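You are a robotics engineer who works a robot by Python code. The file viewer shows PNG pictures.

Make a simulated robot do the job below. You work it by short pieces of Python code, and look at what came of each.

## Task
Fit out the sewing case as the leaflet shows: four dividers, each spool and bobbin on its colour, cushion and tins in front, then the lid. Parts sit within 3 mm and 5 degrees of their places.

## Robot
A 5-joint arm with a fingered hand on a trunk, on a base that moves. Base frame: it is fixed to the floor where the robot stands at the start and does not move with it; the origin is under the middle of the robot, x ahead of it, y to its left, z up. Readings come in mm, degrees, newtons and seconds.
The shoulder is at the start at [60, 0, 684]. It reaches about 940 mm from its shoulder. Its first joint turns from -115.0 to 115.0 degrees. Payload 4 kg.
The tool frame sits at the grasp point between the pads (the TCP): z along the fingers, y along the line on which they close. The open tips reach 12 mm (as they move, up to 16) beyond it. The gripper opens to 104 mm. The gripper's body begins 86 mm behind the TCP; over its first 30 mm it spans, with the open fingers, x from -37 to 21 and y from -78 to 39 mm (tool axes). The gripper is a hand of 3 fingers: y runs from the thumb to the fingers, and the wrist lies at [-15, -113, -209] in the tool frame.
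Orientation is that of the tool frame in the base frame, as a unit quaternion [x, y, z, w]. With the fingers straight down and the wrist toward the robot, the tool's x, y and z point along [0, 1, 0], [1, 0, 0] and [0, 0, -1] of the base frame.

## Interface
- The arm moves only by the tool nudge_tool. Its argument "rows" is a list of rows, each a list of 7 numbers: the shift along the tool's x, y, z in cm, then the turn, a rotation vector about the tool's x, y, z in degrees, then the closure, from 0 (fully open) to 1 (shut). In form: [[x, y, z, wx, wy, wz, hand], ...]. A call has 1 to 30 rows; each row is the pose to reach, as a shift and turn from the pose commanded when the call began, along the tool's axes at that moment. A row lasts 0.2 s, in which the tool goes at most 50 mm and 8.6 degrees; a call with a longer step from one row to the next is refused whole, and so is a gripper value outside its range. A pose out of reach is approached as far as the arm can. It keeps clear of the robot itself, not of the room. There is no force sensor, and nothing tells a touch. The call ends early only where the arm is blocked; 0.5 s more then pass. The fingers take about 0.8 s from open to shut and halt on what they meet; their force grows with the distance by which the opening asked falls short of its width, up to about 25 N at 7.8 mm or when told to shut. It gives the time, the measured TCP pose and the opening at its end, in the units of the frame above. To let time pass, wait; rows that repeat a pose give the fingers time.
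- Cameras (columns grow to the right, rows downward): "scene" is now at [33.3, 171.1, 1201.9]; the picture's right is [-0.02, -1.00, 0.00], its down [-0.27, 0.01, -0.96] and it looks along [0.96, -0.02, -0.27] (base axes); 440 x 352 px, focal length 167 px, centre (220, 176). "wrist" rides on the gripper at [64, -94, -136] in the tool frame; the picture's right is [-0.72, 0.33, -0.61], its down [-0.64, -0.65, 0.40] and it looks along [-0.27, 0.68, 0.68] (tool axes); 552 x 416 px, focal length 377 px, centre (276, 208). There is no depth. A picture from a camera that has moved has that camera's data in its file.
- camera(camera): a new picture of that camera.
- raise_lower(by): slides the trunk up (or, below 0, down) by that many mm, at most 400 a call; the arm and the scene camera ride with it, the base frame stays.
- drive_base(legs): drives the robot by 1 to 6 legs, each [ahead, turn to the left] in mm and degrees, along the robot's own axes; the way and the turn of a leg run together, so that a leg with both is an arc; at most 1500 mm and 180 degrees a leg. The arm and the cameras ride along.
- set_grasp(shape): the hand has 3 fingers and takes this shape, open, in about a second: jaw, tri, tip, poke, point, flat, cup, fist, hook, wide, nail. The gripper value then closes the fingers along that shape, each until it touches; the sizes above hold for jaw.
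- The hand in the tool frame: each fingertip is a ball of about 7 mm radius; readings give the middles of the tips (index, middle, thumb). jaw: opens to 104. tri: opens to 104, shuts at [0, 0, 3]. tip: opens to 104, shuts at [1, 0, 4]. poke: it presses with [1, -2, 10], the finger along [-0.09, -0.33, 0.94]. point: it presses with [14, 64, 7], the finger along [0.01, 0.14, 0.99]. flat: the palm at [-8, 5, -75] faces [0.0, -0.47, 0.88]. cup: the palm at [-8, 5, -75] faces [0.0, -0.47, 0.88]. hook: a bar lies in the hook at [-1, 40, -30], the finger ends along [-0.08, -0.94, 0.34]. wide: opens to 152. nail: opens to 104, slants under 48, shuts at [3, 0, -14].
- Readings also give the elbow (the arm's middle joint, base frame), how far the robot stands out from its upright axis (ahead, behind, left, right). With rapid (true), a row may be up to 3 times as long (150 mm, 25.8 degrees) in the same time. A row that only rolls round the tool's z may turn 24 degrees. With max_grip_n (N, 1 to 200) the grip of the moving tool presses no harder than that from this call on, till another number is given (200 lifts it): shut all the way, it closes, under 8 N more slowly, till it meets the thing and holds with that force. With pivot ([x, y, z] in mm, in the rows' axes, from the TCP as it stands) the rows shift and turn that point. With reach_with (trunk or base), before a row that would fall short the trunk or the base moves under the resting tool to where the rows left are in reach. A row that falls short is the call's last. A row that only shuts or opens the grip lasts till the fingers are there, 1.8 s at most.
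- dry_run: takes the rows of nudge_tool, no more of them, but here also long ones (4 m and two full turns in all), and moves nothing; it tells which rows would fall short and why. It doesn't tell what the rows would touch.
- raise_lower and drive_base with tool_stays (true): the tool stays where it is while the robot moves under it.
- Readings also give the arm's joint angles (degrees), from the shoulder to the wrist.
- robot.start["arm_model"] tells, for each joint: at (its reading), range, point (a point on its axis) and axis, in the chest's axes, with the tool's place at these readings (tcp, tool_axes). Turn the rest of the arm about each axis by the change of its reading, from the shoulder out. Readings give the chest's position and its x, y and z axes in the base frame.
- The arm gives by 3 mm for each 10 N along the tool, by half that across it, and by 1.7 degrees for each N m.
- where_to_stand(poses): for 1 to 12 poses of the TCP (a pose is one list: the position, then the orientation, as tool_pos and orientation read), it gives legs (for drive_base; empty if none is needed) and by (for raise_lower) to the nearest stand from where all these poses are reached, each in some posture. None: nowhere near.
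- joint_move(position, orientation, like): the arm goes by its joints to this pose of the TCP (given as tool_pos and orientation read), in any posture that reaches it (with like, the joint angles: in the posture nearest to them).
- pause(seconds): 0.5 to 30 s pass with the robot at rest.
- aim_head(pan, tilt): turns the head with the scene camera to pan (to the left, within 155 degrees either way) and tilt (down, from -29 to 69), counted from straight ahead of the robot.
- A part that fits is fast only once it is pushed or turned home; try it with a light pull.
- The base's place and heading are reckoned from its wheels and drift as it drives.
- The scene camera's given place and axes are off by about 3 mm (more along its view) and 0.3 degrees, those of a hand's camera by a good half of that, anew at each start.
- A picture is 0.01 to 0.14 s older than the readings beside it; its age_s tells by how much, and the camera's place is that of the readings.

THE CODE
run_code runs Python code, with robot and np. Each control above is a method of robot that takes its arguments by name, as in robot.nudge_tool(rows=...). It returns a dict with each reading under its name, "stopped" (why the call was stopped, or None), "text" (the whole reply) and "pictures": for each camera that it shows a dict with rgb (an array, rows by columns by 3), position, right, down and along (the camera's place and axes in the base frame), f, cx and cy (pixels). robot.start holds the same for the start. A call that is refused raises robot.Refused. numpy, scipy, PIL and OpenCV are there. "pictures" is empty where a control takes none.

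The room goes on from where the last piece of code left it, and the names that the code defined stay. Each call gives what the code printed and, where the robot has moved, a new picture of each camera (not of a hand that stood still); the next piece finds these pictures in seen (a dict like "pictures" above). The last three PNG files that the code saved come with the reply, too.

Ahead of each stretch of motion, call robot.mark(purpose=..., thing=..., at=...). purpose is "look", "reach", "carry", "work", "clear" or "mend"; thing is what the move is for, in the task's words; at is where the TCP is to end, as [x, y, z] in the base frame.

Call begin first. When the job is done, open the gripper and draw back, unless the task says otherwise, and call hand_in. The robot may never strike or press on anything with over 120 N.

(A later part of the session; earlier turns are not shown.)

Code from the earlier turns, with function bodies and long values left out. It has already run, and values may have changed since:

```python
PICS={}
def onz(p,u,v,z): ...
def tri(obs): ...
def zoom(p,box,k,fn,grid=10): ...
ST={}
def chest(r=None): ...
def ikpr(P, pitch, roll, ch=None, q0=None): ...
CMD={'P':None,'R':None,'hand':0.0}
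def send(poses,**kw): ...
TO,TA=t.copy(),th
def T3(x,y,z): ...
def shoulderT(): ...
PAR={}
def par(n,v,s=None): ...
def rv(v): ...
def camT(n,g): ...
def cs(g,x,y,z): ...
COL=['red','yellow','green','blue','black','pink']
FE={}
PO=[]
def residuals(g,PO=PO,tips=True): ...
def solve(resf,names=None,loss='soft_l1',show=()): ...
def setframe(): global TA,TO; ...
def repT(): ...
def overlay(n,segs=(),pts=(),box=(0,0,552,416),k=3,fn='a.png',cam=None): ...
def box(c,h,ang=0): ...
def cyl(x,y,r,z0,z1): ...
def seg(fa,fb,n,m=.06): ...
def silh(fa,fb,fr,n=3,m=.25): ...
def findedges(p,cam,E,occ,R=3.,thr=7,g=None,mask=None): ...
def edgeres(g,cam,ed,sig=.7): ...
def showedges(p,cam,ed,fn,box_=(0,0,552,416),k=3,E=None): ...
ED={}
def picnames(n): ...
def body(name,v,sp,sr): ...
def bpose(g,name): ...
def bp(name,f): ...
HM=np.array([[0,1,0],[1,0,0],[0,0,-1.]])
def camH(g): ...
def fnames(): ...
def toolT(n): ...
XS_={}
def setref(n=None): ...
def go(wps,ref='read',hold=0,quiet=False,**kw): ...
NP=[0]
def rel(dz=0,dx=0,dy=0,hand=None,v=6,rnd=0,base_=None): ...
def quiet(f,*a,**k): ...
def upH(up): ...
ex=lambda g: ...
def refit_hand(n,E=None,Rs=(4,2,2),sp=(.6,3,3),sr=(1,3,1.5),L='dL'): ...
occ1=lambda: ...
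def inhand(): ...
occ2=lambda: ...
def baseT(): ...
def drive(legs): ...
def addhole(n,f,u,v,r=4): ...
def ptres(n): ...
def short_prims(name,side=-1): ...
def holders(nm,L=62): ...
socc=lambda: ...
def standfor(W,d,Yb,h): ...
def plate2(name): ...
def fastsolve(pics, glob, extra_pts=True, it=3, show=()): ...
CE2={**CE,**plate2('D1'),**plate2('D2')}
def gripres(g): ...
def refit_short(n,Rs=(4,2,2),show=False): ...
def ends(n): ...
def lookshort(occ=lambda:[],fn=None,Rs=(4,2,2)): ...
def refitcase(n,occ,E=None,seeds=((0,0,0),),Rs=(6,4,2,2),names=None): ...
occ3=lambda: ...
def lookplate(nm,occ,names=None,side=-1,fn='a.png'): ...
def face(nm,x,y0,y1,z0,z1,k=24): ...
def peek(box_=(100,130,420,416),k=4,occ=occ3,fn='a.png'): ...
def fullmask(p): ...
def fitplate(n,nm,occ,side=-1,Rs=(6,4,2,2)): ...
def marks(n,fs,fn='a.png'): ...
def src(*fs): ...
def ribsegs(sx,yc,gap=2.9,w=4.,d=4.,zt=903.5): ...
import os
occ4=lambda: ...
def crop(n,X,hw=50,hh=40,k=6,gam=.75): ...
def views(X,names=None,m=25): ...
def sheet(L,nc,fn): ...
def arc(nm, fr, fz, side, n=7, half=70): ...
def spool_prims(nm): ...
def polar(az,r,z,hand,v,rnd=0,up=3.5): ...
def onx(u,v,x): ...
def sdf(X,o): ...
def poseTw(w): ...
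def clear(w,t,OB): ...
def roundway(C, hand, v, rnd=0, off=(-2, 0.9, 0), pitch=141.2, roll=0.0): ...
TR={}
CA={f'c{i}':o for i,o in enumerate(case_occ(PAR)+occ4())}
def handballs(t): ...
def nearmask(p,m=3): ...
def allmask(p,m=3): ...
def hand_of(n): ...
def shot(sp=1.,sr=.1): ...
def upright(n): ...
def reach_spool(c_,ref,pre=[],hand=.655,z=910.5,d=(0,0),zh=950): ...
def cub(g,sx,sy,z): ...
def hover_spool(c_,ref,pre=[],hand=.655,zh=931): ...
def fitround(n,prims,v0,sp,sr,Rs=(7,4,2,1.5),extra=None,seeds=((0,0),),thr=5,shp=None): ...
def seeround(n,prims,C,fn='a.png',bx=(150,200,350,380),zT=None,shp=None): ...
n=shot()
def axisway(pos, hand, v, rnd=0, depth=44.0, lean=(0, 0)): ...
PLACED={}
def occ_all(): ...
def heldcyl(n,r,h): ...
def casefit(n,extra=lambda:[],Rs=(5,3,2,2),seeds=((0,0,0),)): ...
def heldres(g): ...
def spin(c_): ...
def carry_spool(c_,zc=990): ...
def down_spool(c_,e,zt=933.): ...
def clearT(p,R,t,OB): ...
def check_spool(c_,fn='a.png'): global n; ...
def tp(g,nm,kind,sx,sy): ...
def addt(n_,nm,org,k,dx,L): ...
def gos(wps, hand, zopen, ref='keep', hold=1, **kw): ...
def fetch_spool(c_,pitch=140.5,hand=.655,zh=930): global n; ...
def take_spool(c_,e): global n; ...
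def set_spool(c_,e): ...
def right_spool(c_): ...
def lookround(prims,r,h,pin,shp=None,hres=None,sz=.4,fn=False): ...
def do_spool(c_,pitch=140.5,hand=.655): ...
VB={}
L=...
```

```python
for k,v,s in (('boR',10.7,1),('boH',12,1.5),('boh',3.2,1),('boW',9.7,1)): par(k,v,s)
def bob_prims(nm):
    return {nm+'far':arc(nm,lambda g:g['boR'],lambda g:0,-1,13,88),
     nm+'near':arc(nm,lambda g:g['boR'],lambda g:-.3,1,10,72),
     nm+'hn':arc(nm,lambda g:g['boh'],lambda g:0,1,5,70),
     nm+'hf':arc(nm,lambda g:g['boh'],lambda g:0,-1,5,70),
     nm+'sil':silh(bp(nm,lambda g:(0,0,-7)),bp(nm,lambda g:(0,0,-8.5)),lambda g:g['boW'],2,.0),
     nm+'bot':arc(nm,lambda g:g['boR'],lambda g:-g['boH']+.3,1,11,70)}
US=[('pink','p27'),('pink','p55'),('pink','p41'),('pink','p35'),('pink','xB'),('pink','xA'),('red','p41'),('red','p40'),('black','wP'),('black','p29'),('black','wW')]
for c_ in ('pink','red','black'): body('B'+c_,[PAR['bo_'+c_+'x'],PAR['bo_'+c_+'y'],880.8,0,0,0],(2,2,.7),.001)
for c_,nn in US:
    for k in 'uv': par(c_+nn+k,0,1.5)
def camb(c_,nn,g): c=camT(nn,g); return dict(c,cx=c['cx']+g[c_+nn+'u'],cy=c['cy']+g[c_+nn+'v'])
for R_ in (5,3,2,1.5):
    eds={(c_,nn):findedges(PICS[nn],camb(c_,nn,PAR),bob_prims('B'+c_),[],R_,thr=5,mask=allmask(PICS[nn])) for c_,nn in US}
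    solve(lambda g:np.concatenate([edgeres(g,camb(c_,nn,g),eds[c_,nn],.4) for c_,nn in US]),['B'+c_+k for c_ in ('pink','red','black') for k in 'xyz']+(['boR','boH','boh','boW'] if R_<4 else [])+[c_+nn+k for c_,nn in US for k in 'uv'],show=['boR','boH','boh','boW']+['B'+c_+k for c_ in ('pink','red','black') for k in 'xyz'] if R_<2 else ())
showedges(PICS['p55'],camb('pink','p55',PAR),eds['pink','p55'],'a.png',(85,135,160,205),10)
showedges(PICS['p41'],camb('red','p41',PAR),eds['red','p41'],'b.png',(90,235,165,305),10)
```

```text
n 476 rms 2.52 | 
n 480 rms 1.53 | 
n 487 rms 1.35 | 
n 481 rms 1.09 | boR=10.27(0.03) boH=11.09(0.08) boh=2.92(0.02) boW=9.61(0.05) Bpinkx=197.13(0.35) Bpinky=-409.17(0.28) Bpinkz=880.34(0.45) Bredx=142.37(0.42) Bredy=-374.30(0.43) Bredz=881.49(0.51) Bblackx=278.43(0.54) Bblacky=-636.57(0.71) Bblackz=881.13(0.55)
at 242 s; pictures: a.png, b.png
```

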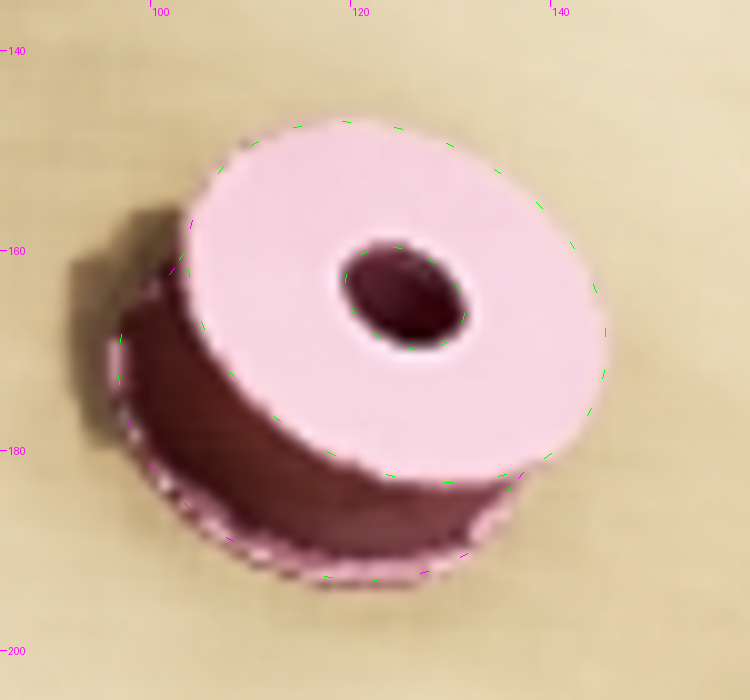

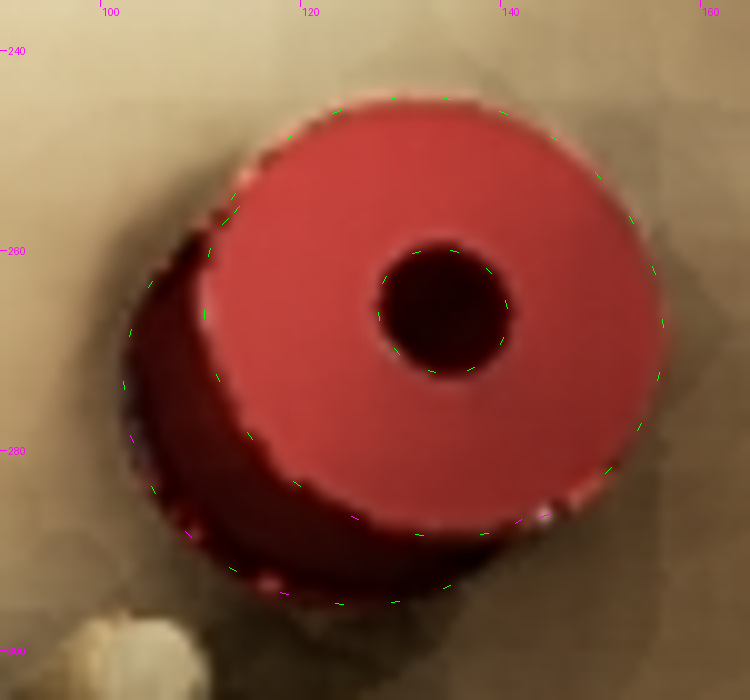

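```python
c0,C0=chest(); u=C0[:,0]
for c_ in ('pink','red','black'): PAR['bo_'+c_+'x'],PAR['bo_'+c_+'y']=PAR['B'+c_+'x'],PAR['B'+c_+'y']
for bk in (60,70,80):
    ch_=(c0-bk*u,C0); print(bk)
    for nm,X,pi in (('red post',cs(PAR,0,112,945),141),('yellow bobbin',np.array([62,-326,880]),141),('yellow bobbin up',np.array([62,-326,900]),141),('green tin',np.array([85.7,-394.7,907]),141)):
        print('   ',nm,ikpr(T3(*X),pi,0,ch_)[0])
T2={k:v for k,v in TR.items() if k[:2]!='sp'}
for X_ in (122,57):
    for Y_ in (-370,-422,-474,-525,-577,-629): T2[f'peg{X_}{Y_}']=cyl(X_,Y_,3,868,882)
for X_ in (249.7,277):
    for Y_ in (-449,-549): T2[f'hold{X_}{Y_}']=box((X_,Y_,873),(8,9,5))
for c_ in COL:
    T2.pop('bo_'+c_); w=roundway((PAR['bo_'+c_+'x'],PAR['bo_'+c_+'y'],880.3),.6,10,off=(-2.3,1.3,0),pitch=141); print(c_,clear(w,21.5,T2))
CB=dict(CA); CB.update(PLACED)
for c_ in COL:
    X=FE['bt_'+c_](PAR); O={k:o for k,o in CB.items() if not(o[0]=='c' and np.hypot(*(o[1]-X[:2]))<3)}
    print(c_,X,[(z,clear(roundway((X[0],X[1],z),.6,10,off=(-2.3,1.3,0),pitch=141),18.8,O)[0]) for z in (908,910,912)])
nn='p35'; marks(nn,('bo',),'a.png'); im=overlay('p41',[],[np.array([X_,Y_,880.]) for X_ in (122,57) for Y_ in (-370,-422,-474,-525,-577,-629)],k=2,fn='a.png')
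```

```text
60
    red post [-9.61 66.17 37.28 37.55  0.  ]
    yellow bobbin [  0.38  15.15 146.97 -21.12   0.  ]
    yellow bobbin up [  0.38  10.91 146.95 -16.86   0.  ]
    green tin [  9.95  12.37 142.36 -13.72   0.  ]
70
    red post [-9.49 70.88 28.2  41.92  0.  ]
    yellow bobbin [  0.37  16.11 145.18 -20.29   0.  ]
    yellow bobbin up [  0.37  12.02 145.16 -16.18   0.  ]
    green tin [  9.72  13.49 140.56 -13.05   0.  ]
80
    red post [-9.37 79.06 12.32 49.61  0.  ]
    yellow bobbin [  0.36  17.07 143.38 -19.45   0.  ]
    yellow bobbin up [  0.36  13.12 143.36 -15.48   0.  ]
    green tin [  9.5   14.61 138.74 -12.35   0.  ]
red [(-9.5, 'tg', 2), (-8.3, 'peg122-370', 2), (15.2, 'bo_pink', 1)]
yellow [(17.2, 'tg', 1), (31.6, 'peg122-370', 1), (33.6, 'peg57-370', 1)]
green [(10.0, 'bo_black', 0), (16.6, 'bo_blue', 2), (76.8, 'hold249.7-549', 2)]
blue [(23.5, 'peg122-629', 2), (39.6, 'cu', 2), (45.7, 'peg122-577', 2)]
black [(54.2, 'hold249.7-549', 2), (57.1, 'hold277-549', 2), (106.0, 'cu', 2)]
pink [(16.6, 'hold249.7-449', 1), (19.1, 'tb', 0), (35.8, 'peg122-422', 2)]
red [ 453.27 -177.55  908.6 ] [(908, (-1.2, 'c30', 1)), (910, (0.2, 'c30', 1)), (912, (0.9, 'c1', 0))]
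yellow [ 453.28 -219.42  908.6 ] [(908, (-1.0, 'c31', 2)), (910, (0.4, 'c31', 2)), (912, (1.2, 'c31', 2))]
green [ 453.29 -268.37  908.6 ] [(908, (-1.1, 'c31', 2)), (910, (0.3, 'c31', 2)), (912, (1.1, 'c31', 2))]
blue [ 453.3  -310.24  908.6 ] [(908, (-1.1, 'c31', 2)), (910, (0.2, 'c31', 2)), (912, (1.0, 'c31', 2))]
black [ 453.31 -359.18  908.6 ] [(908, (-1.1, 'c31', 2)), (910, (0.2, 'c31', 2)), (912, (1.0, 'c31', 2))]
pink [ 453.32 -401.05  908.6 ] [(908, (-1.0, 'c31', 2)), (910, (0.3, 'c31', 2)), (912, (1.1, 'c31', 2))]
at 242 s; pictures: a.png
```

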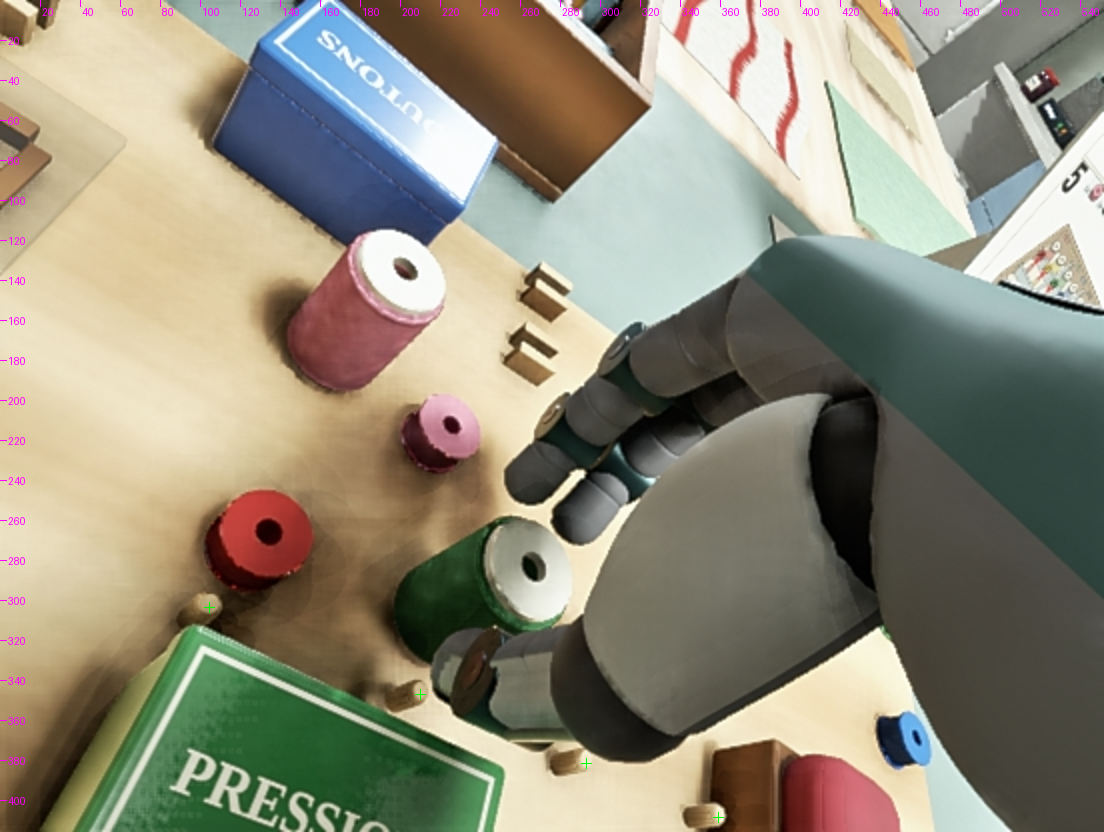

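```python
robot.mark(purpose='reach',thing='red bobbin',at=T3(155,-393,897).tolist())
setref(n)
gos([rel(975-CMD['P'][2],v=25,rnd=25),roundway((222,-392,975),.73,45,0,off=(0,0,0),pitch=141)],.73,950)
drive([[-67,0]])
n=shot(.8,.1); repT(); marks(n,('bo','FR','BR','FL','bt'))
```

```text
t 244.7 P [749.1  42.1 974.5] err [-0.77  0.43 -0.5 ] rot err [ 0.   -0.61 -0.07] w 28.0 q [  8.5  11.7 126.5   2.3   0.2] chest [208.4, 143.6, 1093.4] base [207.2, 141.4, -4.6]
plan [-395.39 -355.64    1.81]
None t 246.0 base T [-392.36 -353.16    2.11]
  T: [ 154.95 -393.27  975.  ] closing az -6.66 up 2.43 tilt 0.12 w 28.0
at 246 s; pictures: scene, wrist, a.png
```

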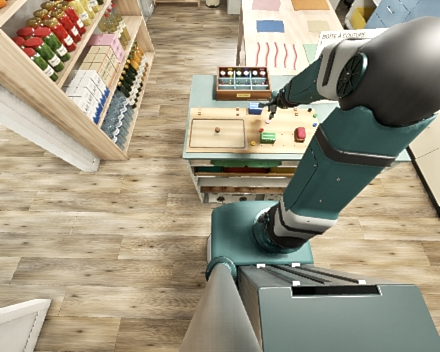

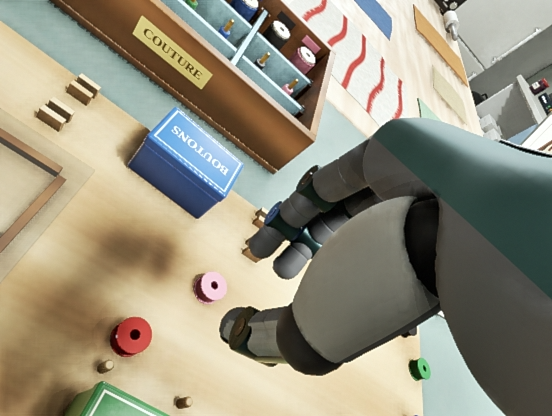

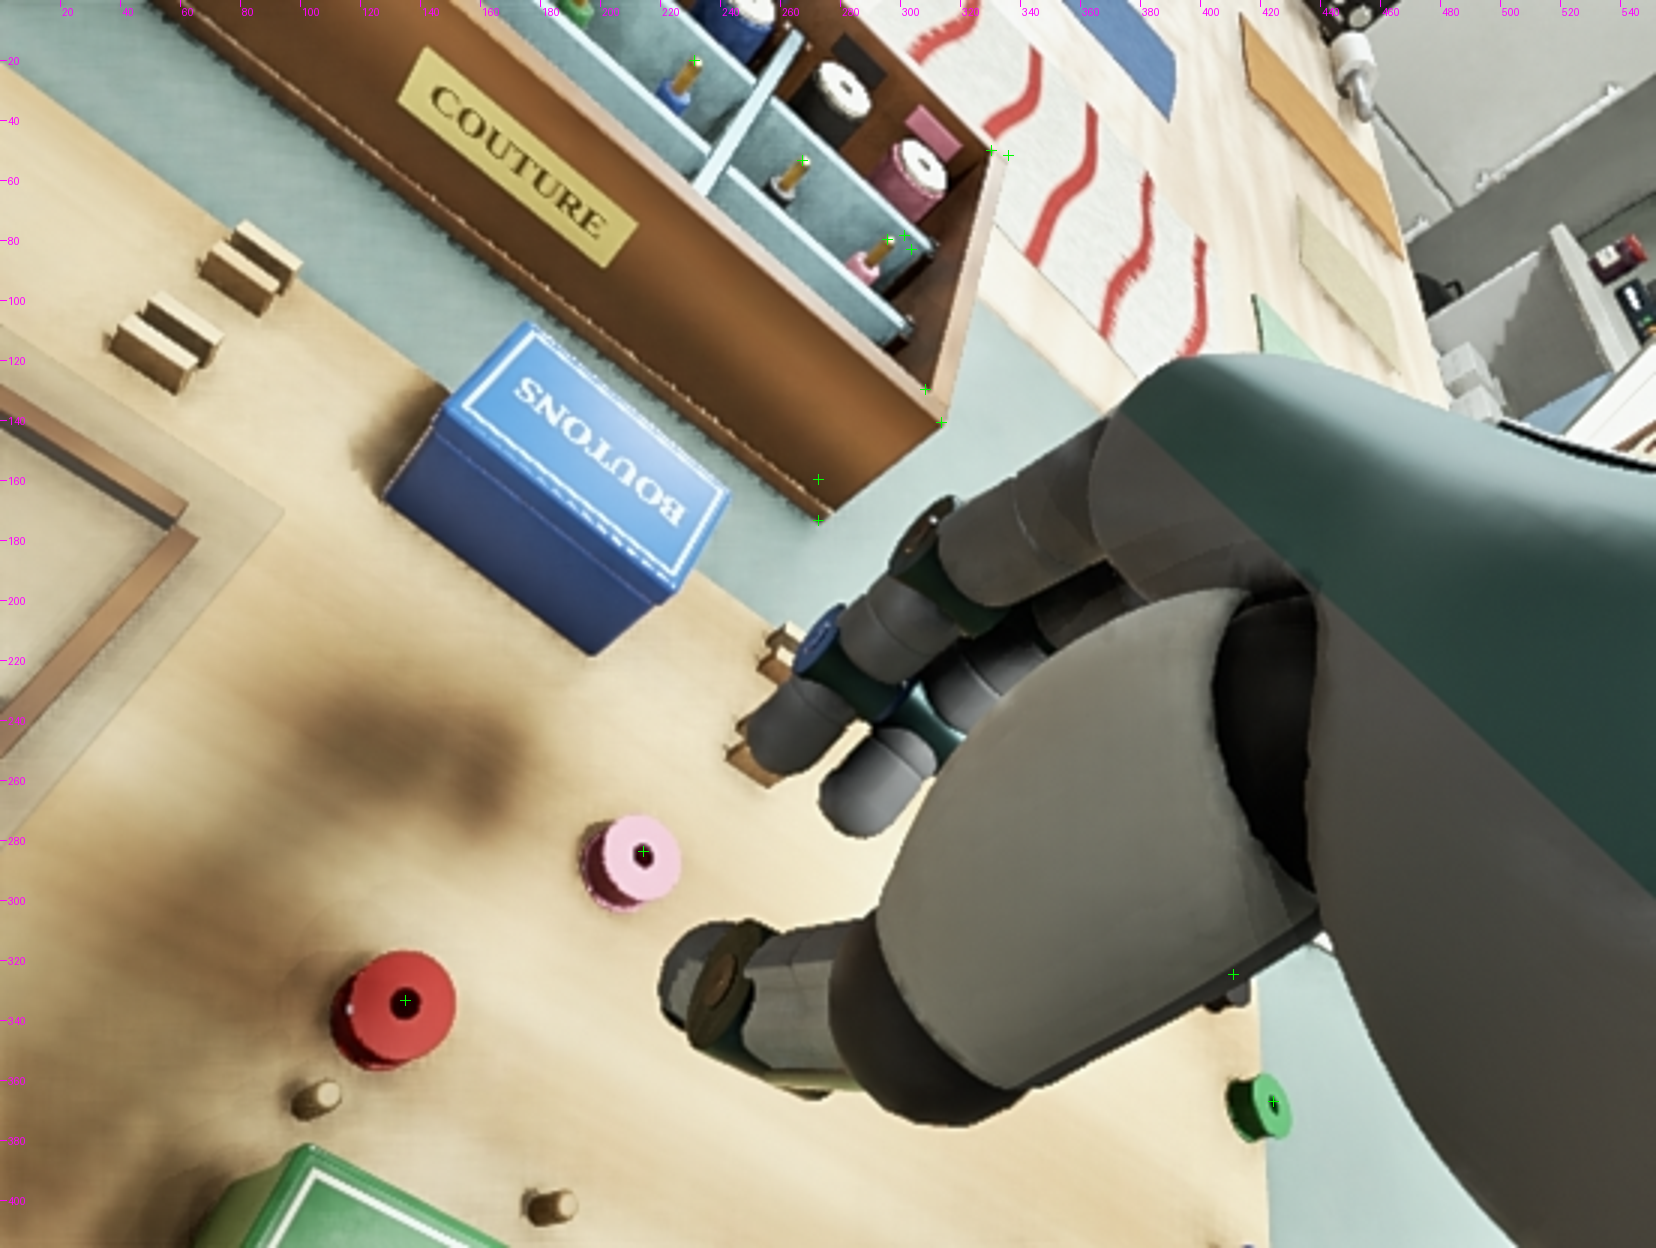

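```python
nS=n
addhole(n,'bo_red',405/3,1003/3,5); addhole(n,'bo_pink',644/3,855/3,3.5); addhole(n,'bo_green',1273/3,1105/3,2.5)
Lh=[o for o in PO if o[0]==n]
for R_ in (4,2,2):
    ED[n]=findedges(PICS[n],camT(n,PAR),CE2,occ_all(),R_,mask=allmask(PICS[n]))
    solve(lambda g:np.r_[edgeres(g,camT(n,g),ED[n]),residuals(g,Lh,False)],fnames()+picnames(n),show='all' if R_==2 else ())
print(residuals(PAR,Lh,False)); setframe(); print(baseT(),shoulderT(),toolT(n)[0])
pg=tri([(camT(n,PAR),327/3,1094/3),(camT('p41',PAR),207/2,606/2)]); print(pg, onz(camT(n,PAR),327/3,1094/3,880),onz(camT('p41',PAR),207/2,606/2,880))
B=np.array([PAR['bo_redx'],PAR['bo_redy']]); u=np.array([.5,.866])
T2={k:v for k,v in TR.items() if k[:2]!='sp'}; T2['bo_red']=cyl(*B,10.3,868,880.5); T2['bo_pink']=cyl(PAR['bo_pinkx'],PAR['bo_pinky'],10.3,868,880.5)
T2['peg']=cyl(121.5,-370,3,868,881); T2['peg2']=cyl(121.5,-422,3,868,881)
thw=lambda XY,z,v,rnd=0:roundway((XY[0],XY[1],z),.73,v,rnd,off=(0,-21.3,0),pitch=141)
for s in (-21,-10,0,5):
    print(s,clear(thw(B+s*u,882,5),21.3,{k:v for k,v in T2.items() if s==-21 or k!='bo_red'}))
print('hover',clear(thw(B-21*u,896,5),21.3,T2))
B2=B+23*u; print(B2,clear(roundway((*B2,880.3),.73,5,off=(-2.3,1.3,0),pitch=141),21.3,{k:v for k,v in T2.items() if k!='bo_red'}))
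```

```text
n 131 rms 1.62 | 
n 134 rms 1.19 | ox13=572.80(1.06) oy13=455.72(0.88) oa13=-6.50(0.11) p65px=0.00(0.80) p65py=0.00(0.80) p65pz=0.30(0.37) p65rx=-0.01(0.06) p65ry=0.06(0.05) p65rz=0.00(0.10)
n 132 rms 1.04 | ox13=572.88(1.06) oy13=455.87(0.88) oa13=-6.50(0.11) p65px=0.00(0.80) p65py=0.00(0.80) p65pz=0.47(0.37) p65rx=0.04(0.06) p65ry=0.04(0.05) p65rz=0.00(0.10)
[ 0.84  0.96 -0.   -0.71  0.82  0.25]
[-391.68 -353.57    2.2 ] [-336.86 -353.09] [ 154.26 -392.1   974.99]
(array([ 124.29, -370.35,  874.04]), [0.1, 0.1]) [ 122.69 -368.92  880.  ] [ 122.13 -369.41  880.  ]
-21 [(1.7, 'bo_pink', 1), (3.7, 'tg', 2), (4.0, 'bo_red', 2)]
-10 [(0.5, 'bo_pink', 1), (7.6, 'peg', 2), (8.6, 'tg', 2)]
0 [(4.9, 'bo_pink', 1), (6.8, 'peg', 2), (12.9, 'tg', 2)]
5 [(8.3, 'peg', 2), (8.7, 'bo_pink', 1), (15.1, 'tg', 2)]
hover [(4.8, 'tg', 2), (9.7, 'bo_red', 2), (12.0, 'bo_pink', 1)]
[ 153.87 -354.38] [(5.1, 'tg', 2), (7.8, 'peg', 2), (29.2, 'bo_pink', 1)]
at 246 s; pictures: none, as the robot has not moved
```

```python
thw=lambda XY,z,v,rnd=0:roundway((XY[0],XY[1],z),.73,v,rnd,off=(0,-21.3,2.8),pitch=138.5)
for s in (-21,-14,-7,0,5):
    print(s,clear(thw(B+s*u,879.2,5),21.3,{k:v for k,v in T2.items() if s==-21 or k!='bo_red'}))
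SHB={'boR':(10.27,.15),'boH':(11.3,.5),'boh':(2.95,.2),'boW':(9.6,.3)}; ZB=880.6
go([thw(B-21*u+[3,0],925,25,15),thw(B-21*u,893,12)],ref=nS,hold=1)
n=shot(); d,RH=seeround(n,bob_prims,(*B,ZB),shp=SHB,bx=(140,200,340,380))
th=RH@HM@np.array(ST['fingertips'][2]); print('bobbin top from thumb',d-th,'wanted',np.r_[21*u,ZB-893])
```

```text
-21 [(2.1, 'tg', 2), (3.5, 'bo_pink', 1), (4.0, 'bo_red', 2)]
-14 [(2.2, 'bo_pink', 1), (5.1, 'tg', 2), (8.9, 'peg', 2)]
-7 [(3.0, 'bo_pink', 1), (6.3, 'peg', 2), (8.1, 'tg', 2)]
0 [(6.2, 'bo_pink', 1), (6.2, 'peg', 2), (11.2, 'tg', 2)]
5 [(7.7, 'peg', 2), (9.5, 'bo_pink', 1), (13.4, 'tg', 2)]
t 247.3 P [683.5  45.2 896.7] err [ 3.56 -1.   -0.78] rot err [-0.21  0.08 -0.03] w 28.0 q [  8.9  22.4 129.8 -13.7  -0.3] chest [140.8, 149.0, 1093.6] base [143.8, 148.9, -4.3]
fit 38 of 48 [-15.15  20.37 -14.99   0.19   4.61] sd [0.25 0.14 0.48 0.27 0.28] shape [10.23 11.57  3.03  9.89]
bobbin top from thumb [ 10.21  19.17 -11.98] wanted [ 10.5   18.19 -12.4 ]
at 247 s; pictures: scene, wrist, a.png
```

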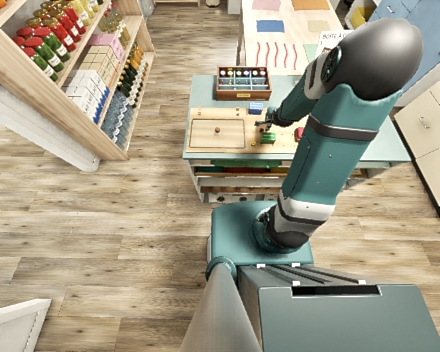

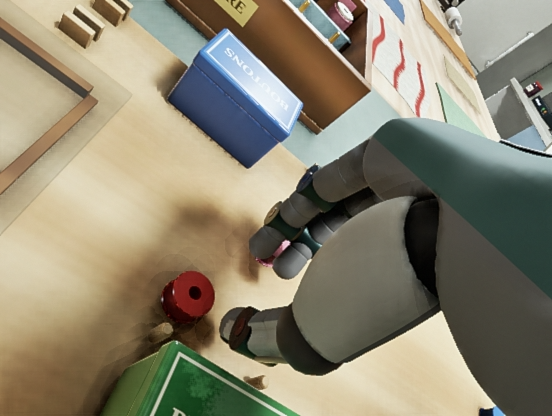

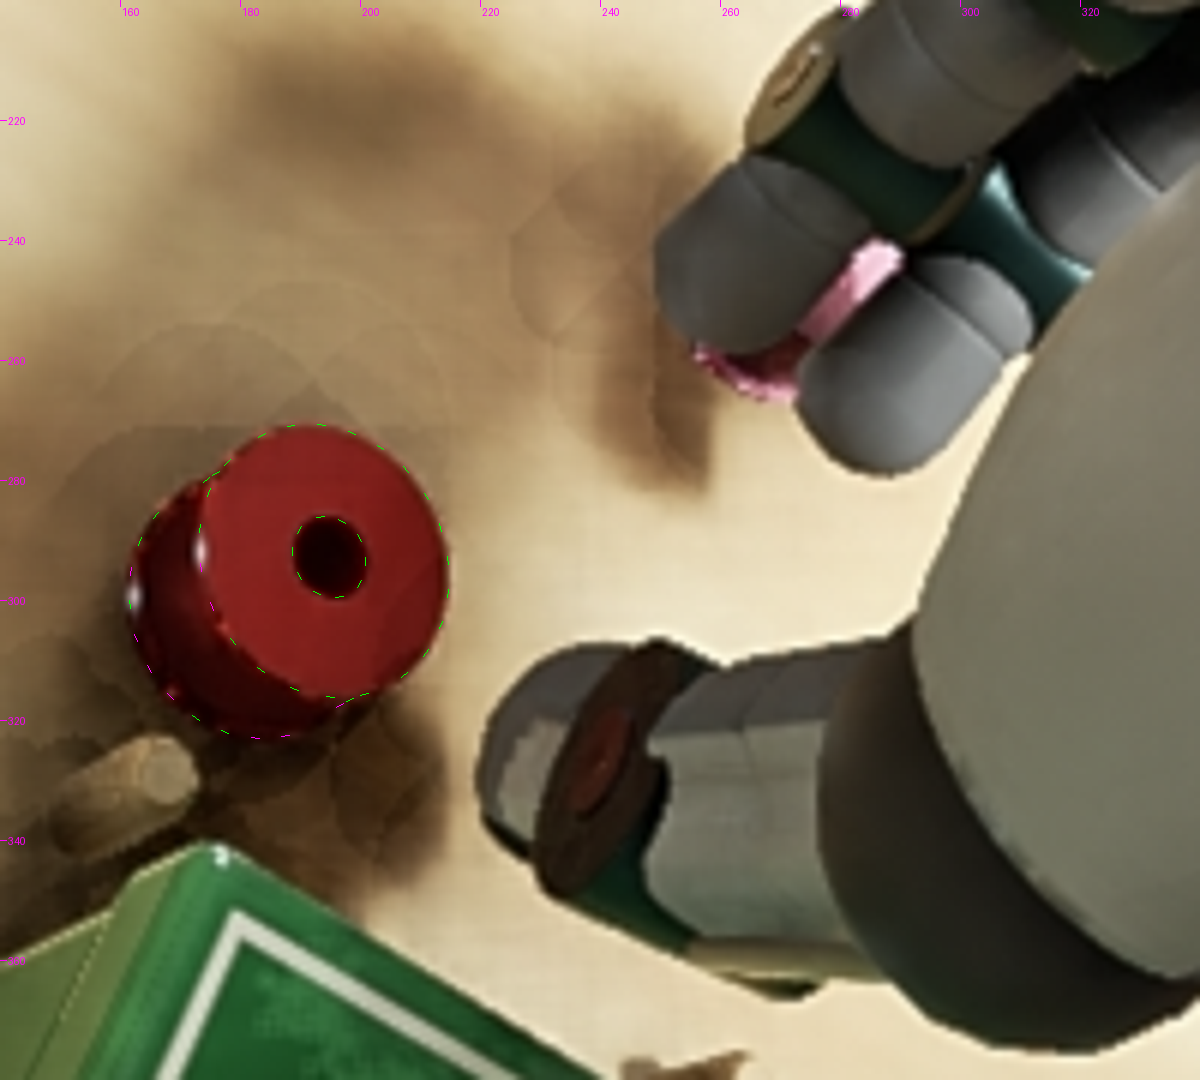

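```python
robot.mark(purpose='work',thing='red bobbin',at=T3(166,-372,883).tolist())
a0=np.array([0,.8]); p1=a0+26*u; p2=a0+23.5*u
b0=(CMD['P'].copy(),*XS_['pr'],CMD['hand'])
wh=roundway((*B2,897),.73,12,off=(-2.3,1.3,0),pitch=141)
go([rel(-13.4,*a0,v=6,rnd=1.5),rel(-13.4,*p1,v=6),rel(-9,*p2,v=7,rnd=2),rel(1,*p2,v=10,rnd=5),wh],ref='keep',hold=1)
robot.mark(purpose='reach',thing='red bobbin',at=T3(*B2,880.5).tolist())
OFB=np.array([1.3,-2.3,.4])
n=shot(); d,RH=seeround(n,bob_prims,(*B2,ZB),shp=SHB,bx=(140,200,340,380)); e=d-RH@OFB; print(e)
```

```text
t 250.1 P [687.1  89.  895.9] err [ 2.4   0.18 -1.05] rot err [-0.01  0.05  0.13] w 28.0 q [  3.8  22.1 128.7  -9.7   0.1] chest [140.8, 149.0, 1093.6] base [143.8, 148.9, -4.3]
fit 29 of 29 [ -4.02  -2.7  -15.77   0.03   2.03] sd [0.31 0.22 0.48 0.29 0.29] shape [10.23 11.78  2.95  9.85]
[ -4.78  -0.26 -16.34]
at 250 s; pictures: scene, wrist, a.png
```

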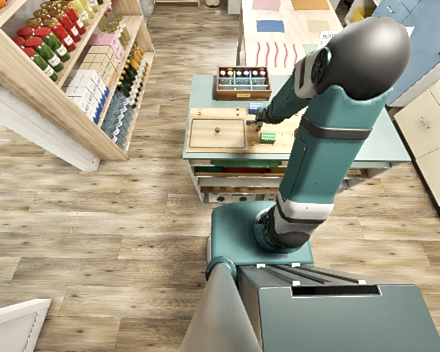

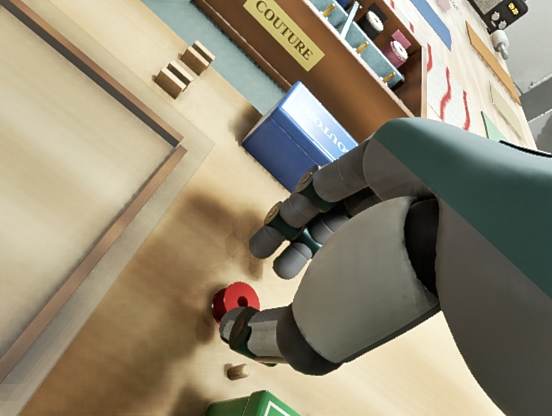

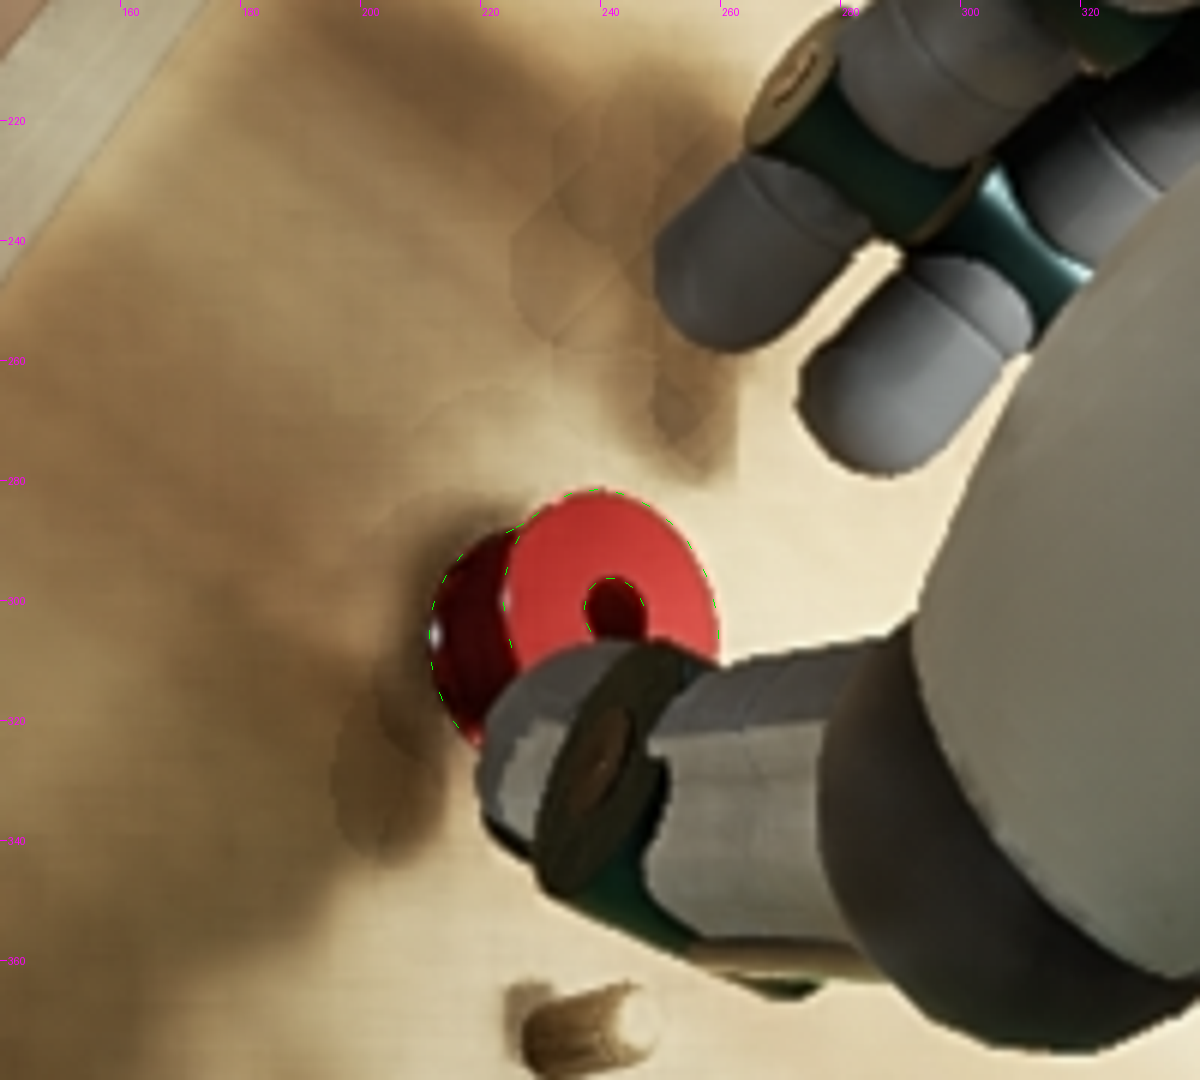

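```python
Bn=B2+e[:2]; print(Bn,clear(roundway((*Bn,880.3),.73,5,off=(-2.3,1.3,0),pitch=141),21.3,{k:v for k,v in T2.items() if k!='bo_red'}))
PAR['bo_redx'],PAR['bo_redy']=Bn
go([rel(-2.5,dx=e[0],dy=e[1],v=4,rnd=1.5),rel(e[2],dx=e[0],dy=e[1],v=6)],ref='keep',hold=1)
n=shot(); d,RH=seeround(n,bob_prims,(*Bn,ZB),shp=SHB,bx=(170,200,340,360)); e2=d-RH@OFB; print(e2,ST['fingertips'])
```

```text
[ 149.09 -354.64] [(2.1, 'tg', 2), (6.6, 'peg', 2), (30.0, 'bo_pink', 1)]
t 251.3 P [680.6  90.7 882. ] err [0.68 1.6  1.39] rot err [-0.01  0.06  0.18] w 28.0 q [  3.8  24.  129.5 -12.4   0.1] chest [140.6, 149.0, 1093.7] base [143.8, 148.9, -4.3]
fit 33 of 39 [ 0.85 -2.6  -0.74 -0.01  1.88] sd [0.34 0.24 0.48 0.28 0.28] shape [10.2  11.59  2.95  9.8 ]
[-0.42 -0.28 -1.16] [[5.7, 20.6, 3.9], [-11.7, 20.3, 4.1], [0.1, -22.1, 2.5]]
at 251 s; pictures: scene, wrist, a.png
```

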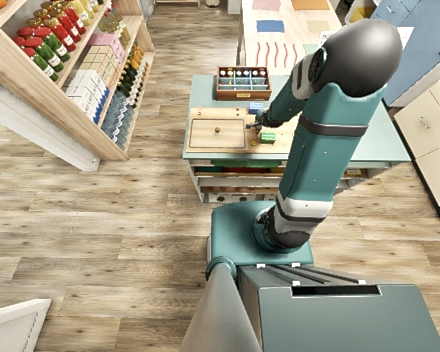

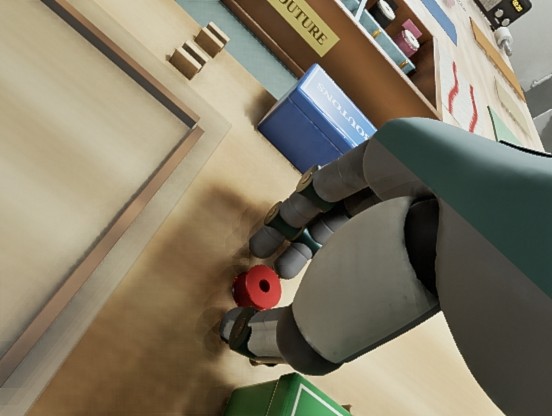

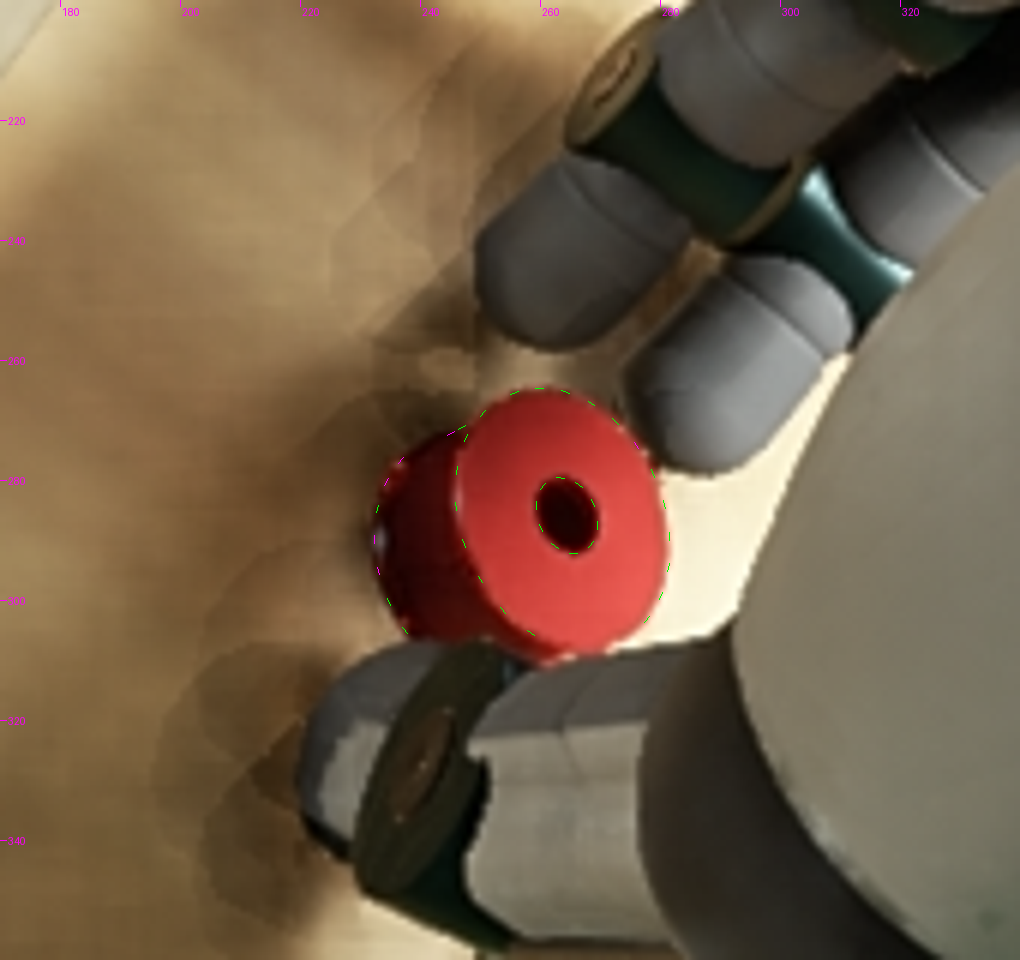

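```python
par('tfw',.62,.2)
def tin_prims(nm,frame=True,body_=True):
    E={}; S=lambda f1,f2,k,m=.1:seg(bp(nm,f1),bp(nm,f2),k,m)
    for s in (1,-1):
        if frame:
            for w in (1,-1):
                E[f'{nm}fl{s}{w}']=S(lambda g,s=s,w=w:(s*(g['tfW']+w*g['tfw']),-g['tfL'],0),lambda g,s=s,w=w:(s*(g['tfW']+w*g['tfw']),g['tfL'],0),8)
                E[f'{nm}fs{s}{w}']=S(lambda g,s=s,w=w:(-g['tfW'],s*(g['tfL']+w*g['tfw']),0),lambda g,s=s,w=w:(g['tfW'],s*(g['tfL']+w*g['tfw']),0),5)
        if body_:
            E[f'{nm}bl{s}']=S(lambda g,s=s:(s*g['tbW'],-g['tbL'],-g['tH']+.3),lambda g,s=s:(s*g['tbW'],g['tbL'],-g['tH']+.3),8)
            E[f'{nm}bs{s}']=S(lambda g,s=s:(-g['tbW'],s*g['tbL'],-g['tH']+.3),lambda g,s=s:(g['tbW'],s*g['tbL'],-g['tH']+.3),5)
    return E
def tin_occ(nm):
    o,M=bpose(PAR,nm); return [box(o-M[:,2]*(PAR['tH']/2+.2),(PAR['tbW']-.4,PAR['tbL']-.4,PAR['tH']/2-.3),M)]
ONTRAY=['TB','TG']
def trayfit(n,Rs=(4,2.5,1.5,1.5),extra=lambda:[],holes=()):
    E=dict(CE2)
    for nm in ONTRAY: E.update(tin_prims(nm))
    for R_ in Rs:
        ED[n]=findedges(PICS[n],camT(n,PAR),E,occ_all()+extra()+[o for nm in ONTRAY for o in tin_occ(nm)],R_,mask=allmask(PICS[n]))
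        SD=quiet(solve,lambda g:edgeres(g,camT(n,g),ED[n]),picnames(n))
    r_=edgeres(PAR,camT(n,PAR),ED[n]); print('tray',(np.abs(r_)<1).sum(),'of',len(r_),np.array([PAR[k] for k in picnames(n)]),'sd z %.2f'%SD[n+'pz'],'TCP',toolT(n)[0]); return toolT(n)[0]
for nn in (f'p{NP[0]-2}',f'p{NP[0]-1}',n): trayfit(nn)
showedges(PICS[n],camT(n,PAR),ED[n],'a.png',(200,0,460,416),3)
```

```text
tray 90 of 113 [ 0.83  0.24 -1.91 -0.13  0.04 -0.14] sd z 0.27 TCP [ 155.9  -395.85  895.8 ]
tray 91 of 122 [-0.21 -1.17 -0.35  0.05 -0.01 -0.05] sd z 0.29 TCP [ 152.99 -353.26  896.38]
tray 80 of 108 [ 0.05 -1.59 -2.03 -0.05 -0.06 -0.03] sd z 0.29 TCP [ 149.64 -353.35  880.91]
at 251 s; pictures: a.png
```

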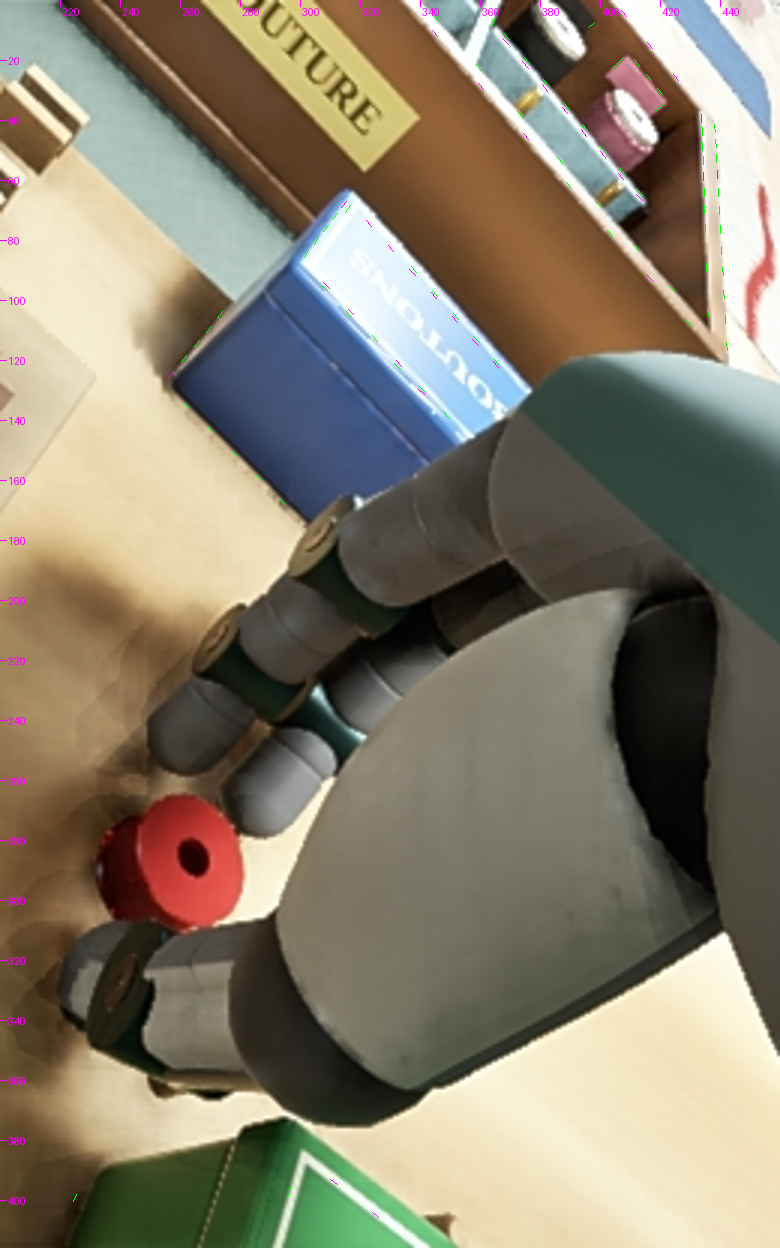

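```python
def bres(g):
    o,M=bpose(g,'H'); c=o+M[:,2]*(-3.5-o[2]); tp=np.array(PICS[n]['tips']); ym=(tp[0,1]+tp[1,1])/4+tp[2,1]/2
    return np.array([(c[0]-1.7-ym)/1.,(c[1]+2.5)/1.2])
def pinch(dz=0,dx=0,dy=0,N=10):
    P=CMD['P']+rv([0,0,TA])@np.array([dx,dy,dz]); R=CMD['R'].copy()
    send(([(P,R,CMD['hand'])] if abs(dz)+abs(dx)+abs(dy)>0 else [])+[(P,R,1.0)],max_grip_n=N); print(ST['clock'],ST['width'],ST['fingertips'])
h0=inhand()+[0,0,1.3,0,0,0]; pinch(-1.)
n=shot(); ed=fitround(n,bob_prims,h0,(1.5,1.5,.5),(2,2,.001),Rs=(5,3,2,1.5),extra=bres,shp=SHB); showedges(PICS[n],camH(PAR),ed,'a.png',(190,220,330,350),7)
```

```text
253.0 9.1 [[6.9, 7.7, 4.7], [-10.7, 9.7, 4.5], [0.1, -17.5, 2.8]]
fit 6 of 10 [ 1.46 -2.93  0.76  0.07  5.81] sd [0.4  0.25 0.45 1.23 1.77] shape [10.1  11.6   2.61  9.08]
at 253 s; pictures: scene, wrist, a.png
```

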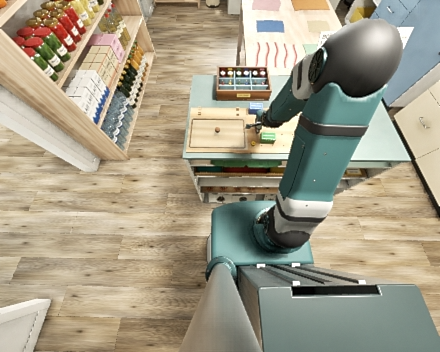

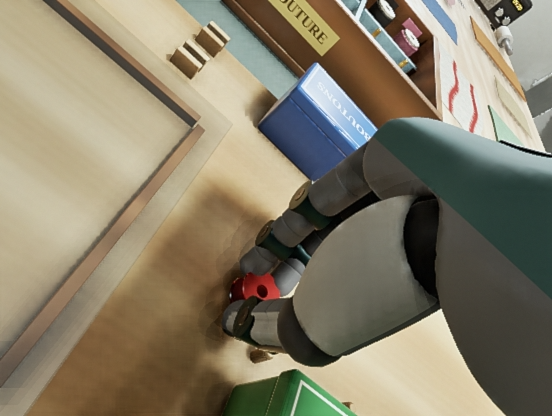

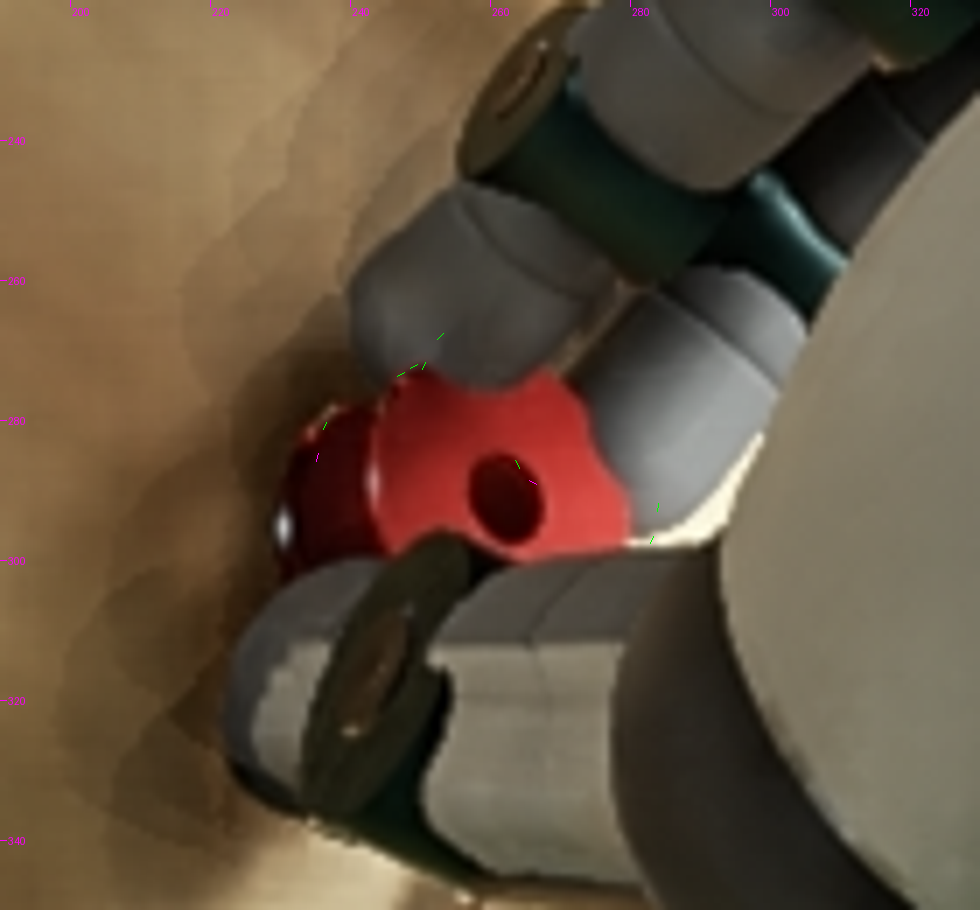

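```python
robot.mark(purpose='carry',thing='red bobbin',at=T3(453.3,-177.5,911).tolist())
go([rel(12,v=6)],ref='keep',hold=2,max_grip_n=4); print(ST['fingertips'])
n=shot(); zoom(PICS[n],(190,220,330,350),7,'a.png',20)
```

```text
t 254.1 P [682.8  89.5 891.3] err [ 2.88  0.4  -0.31] rot err [ 0.07  0.01 -0.17] w 10.4 q [  3.9  22.5 129.5 -11.1   0.1] chest [140.4, 149.1, 1093.1] base [143.8, 148.9, -4.3]
[[5.9, 8.9, 3.7], [-11.5, 10.3, 4.1], [0.1, -17.5, 2.8]]
at 254 s; pictures: scene, wrist, a.png
```

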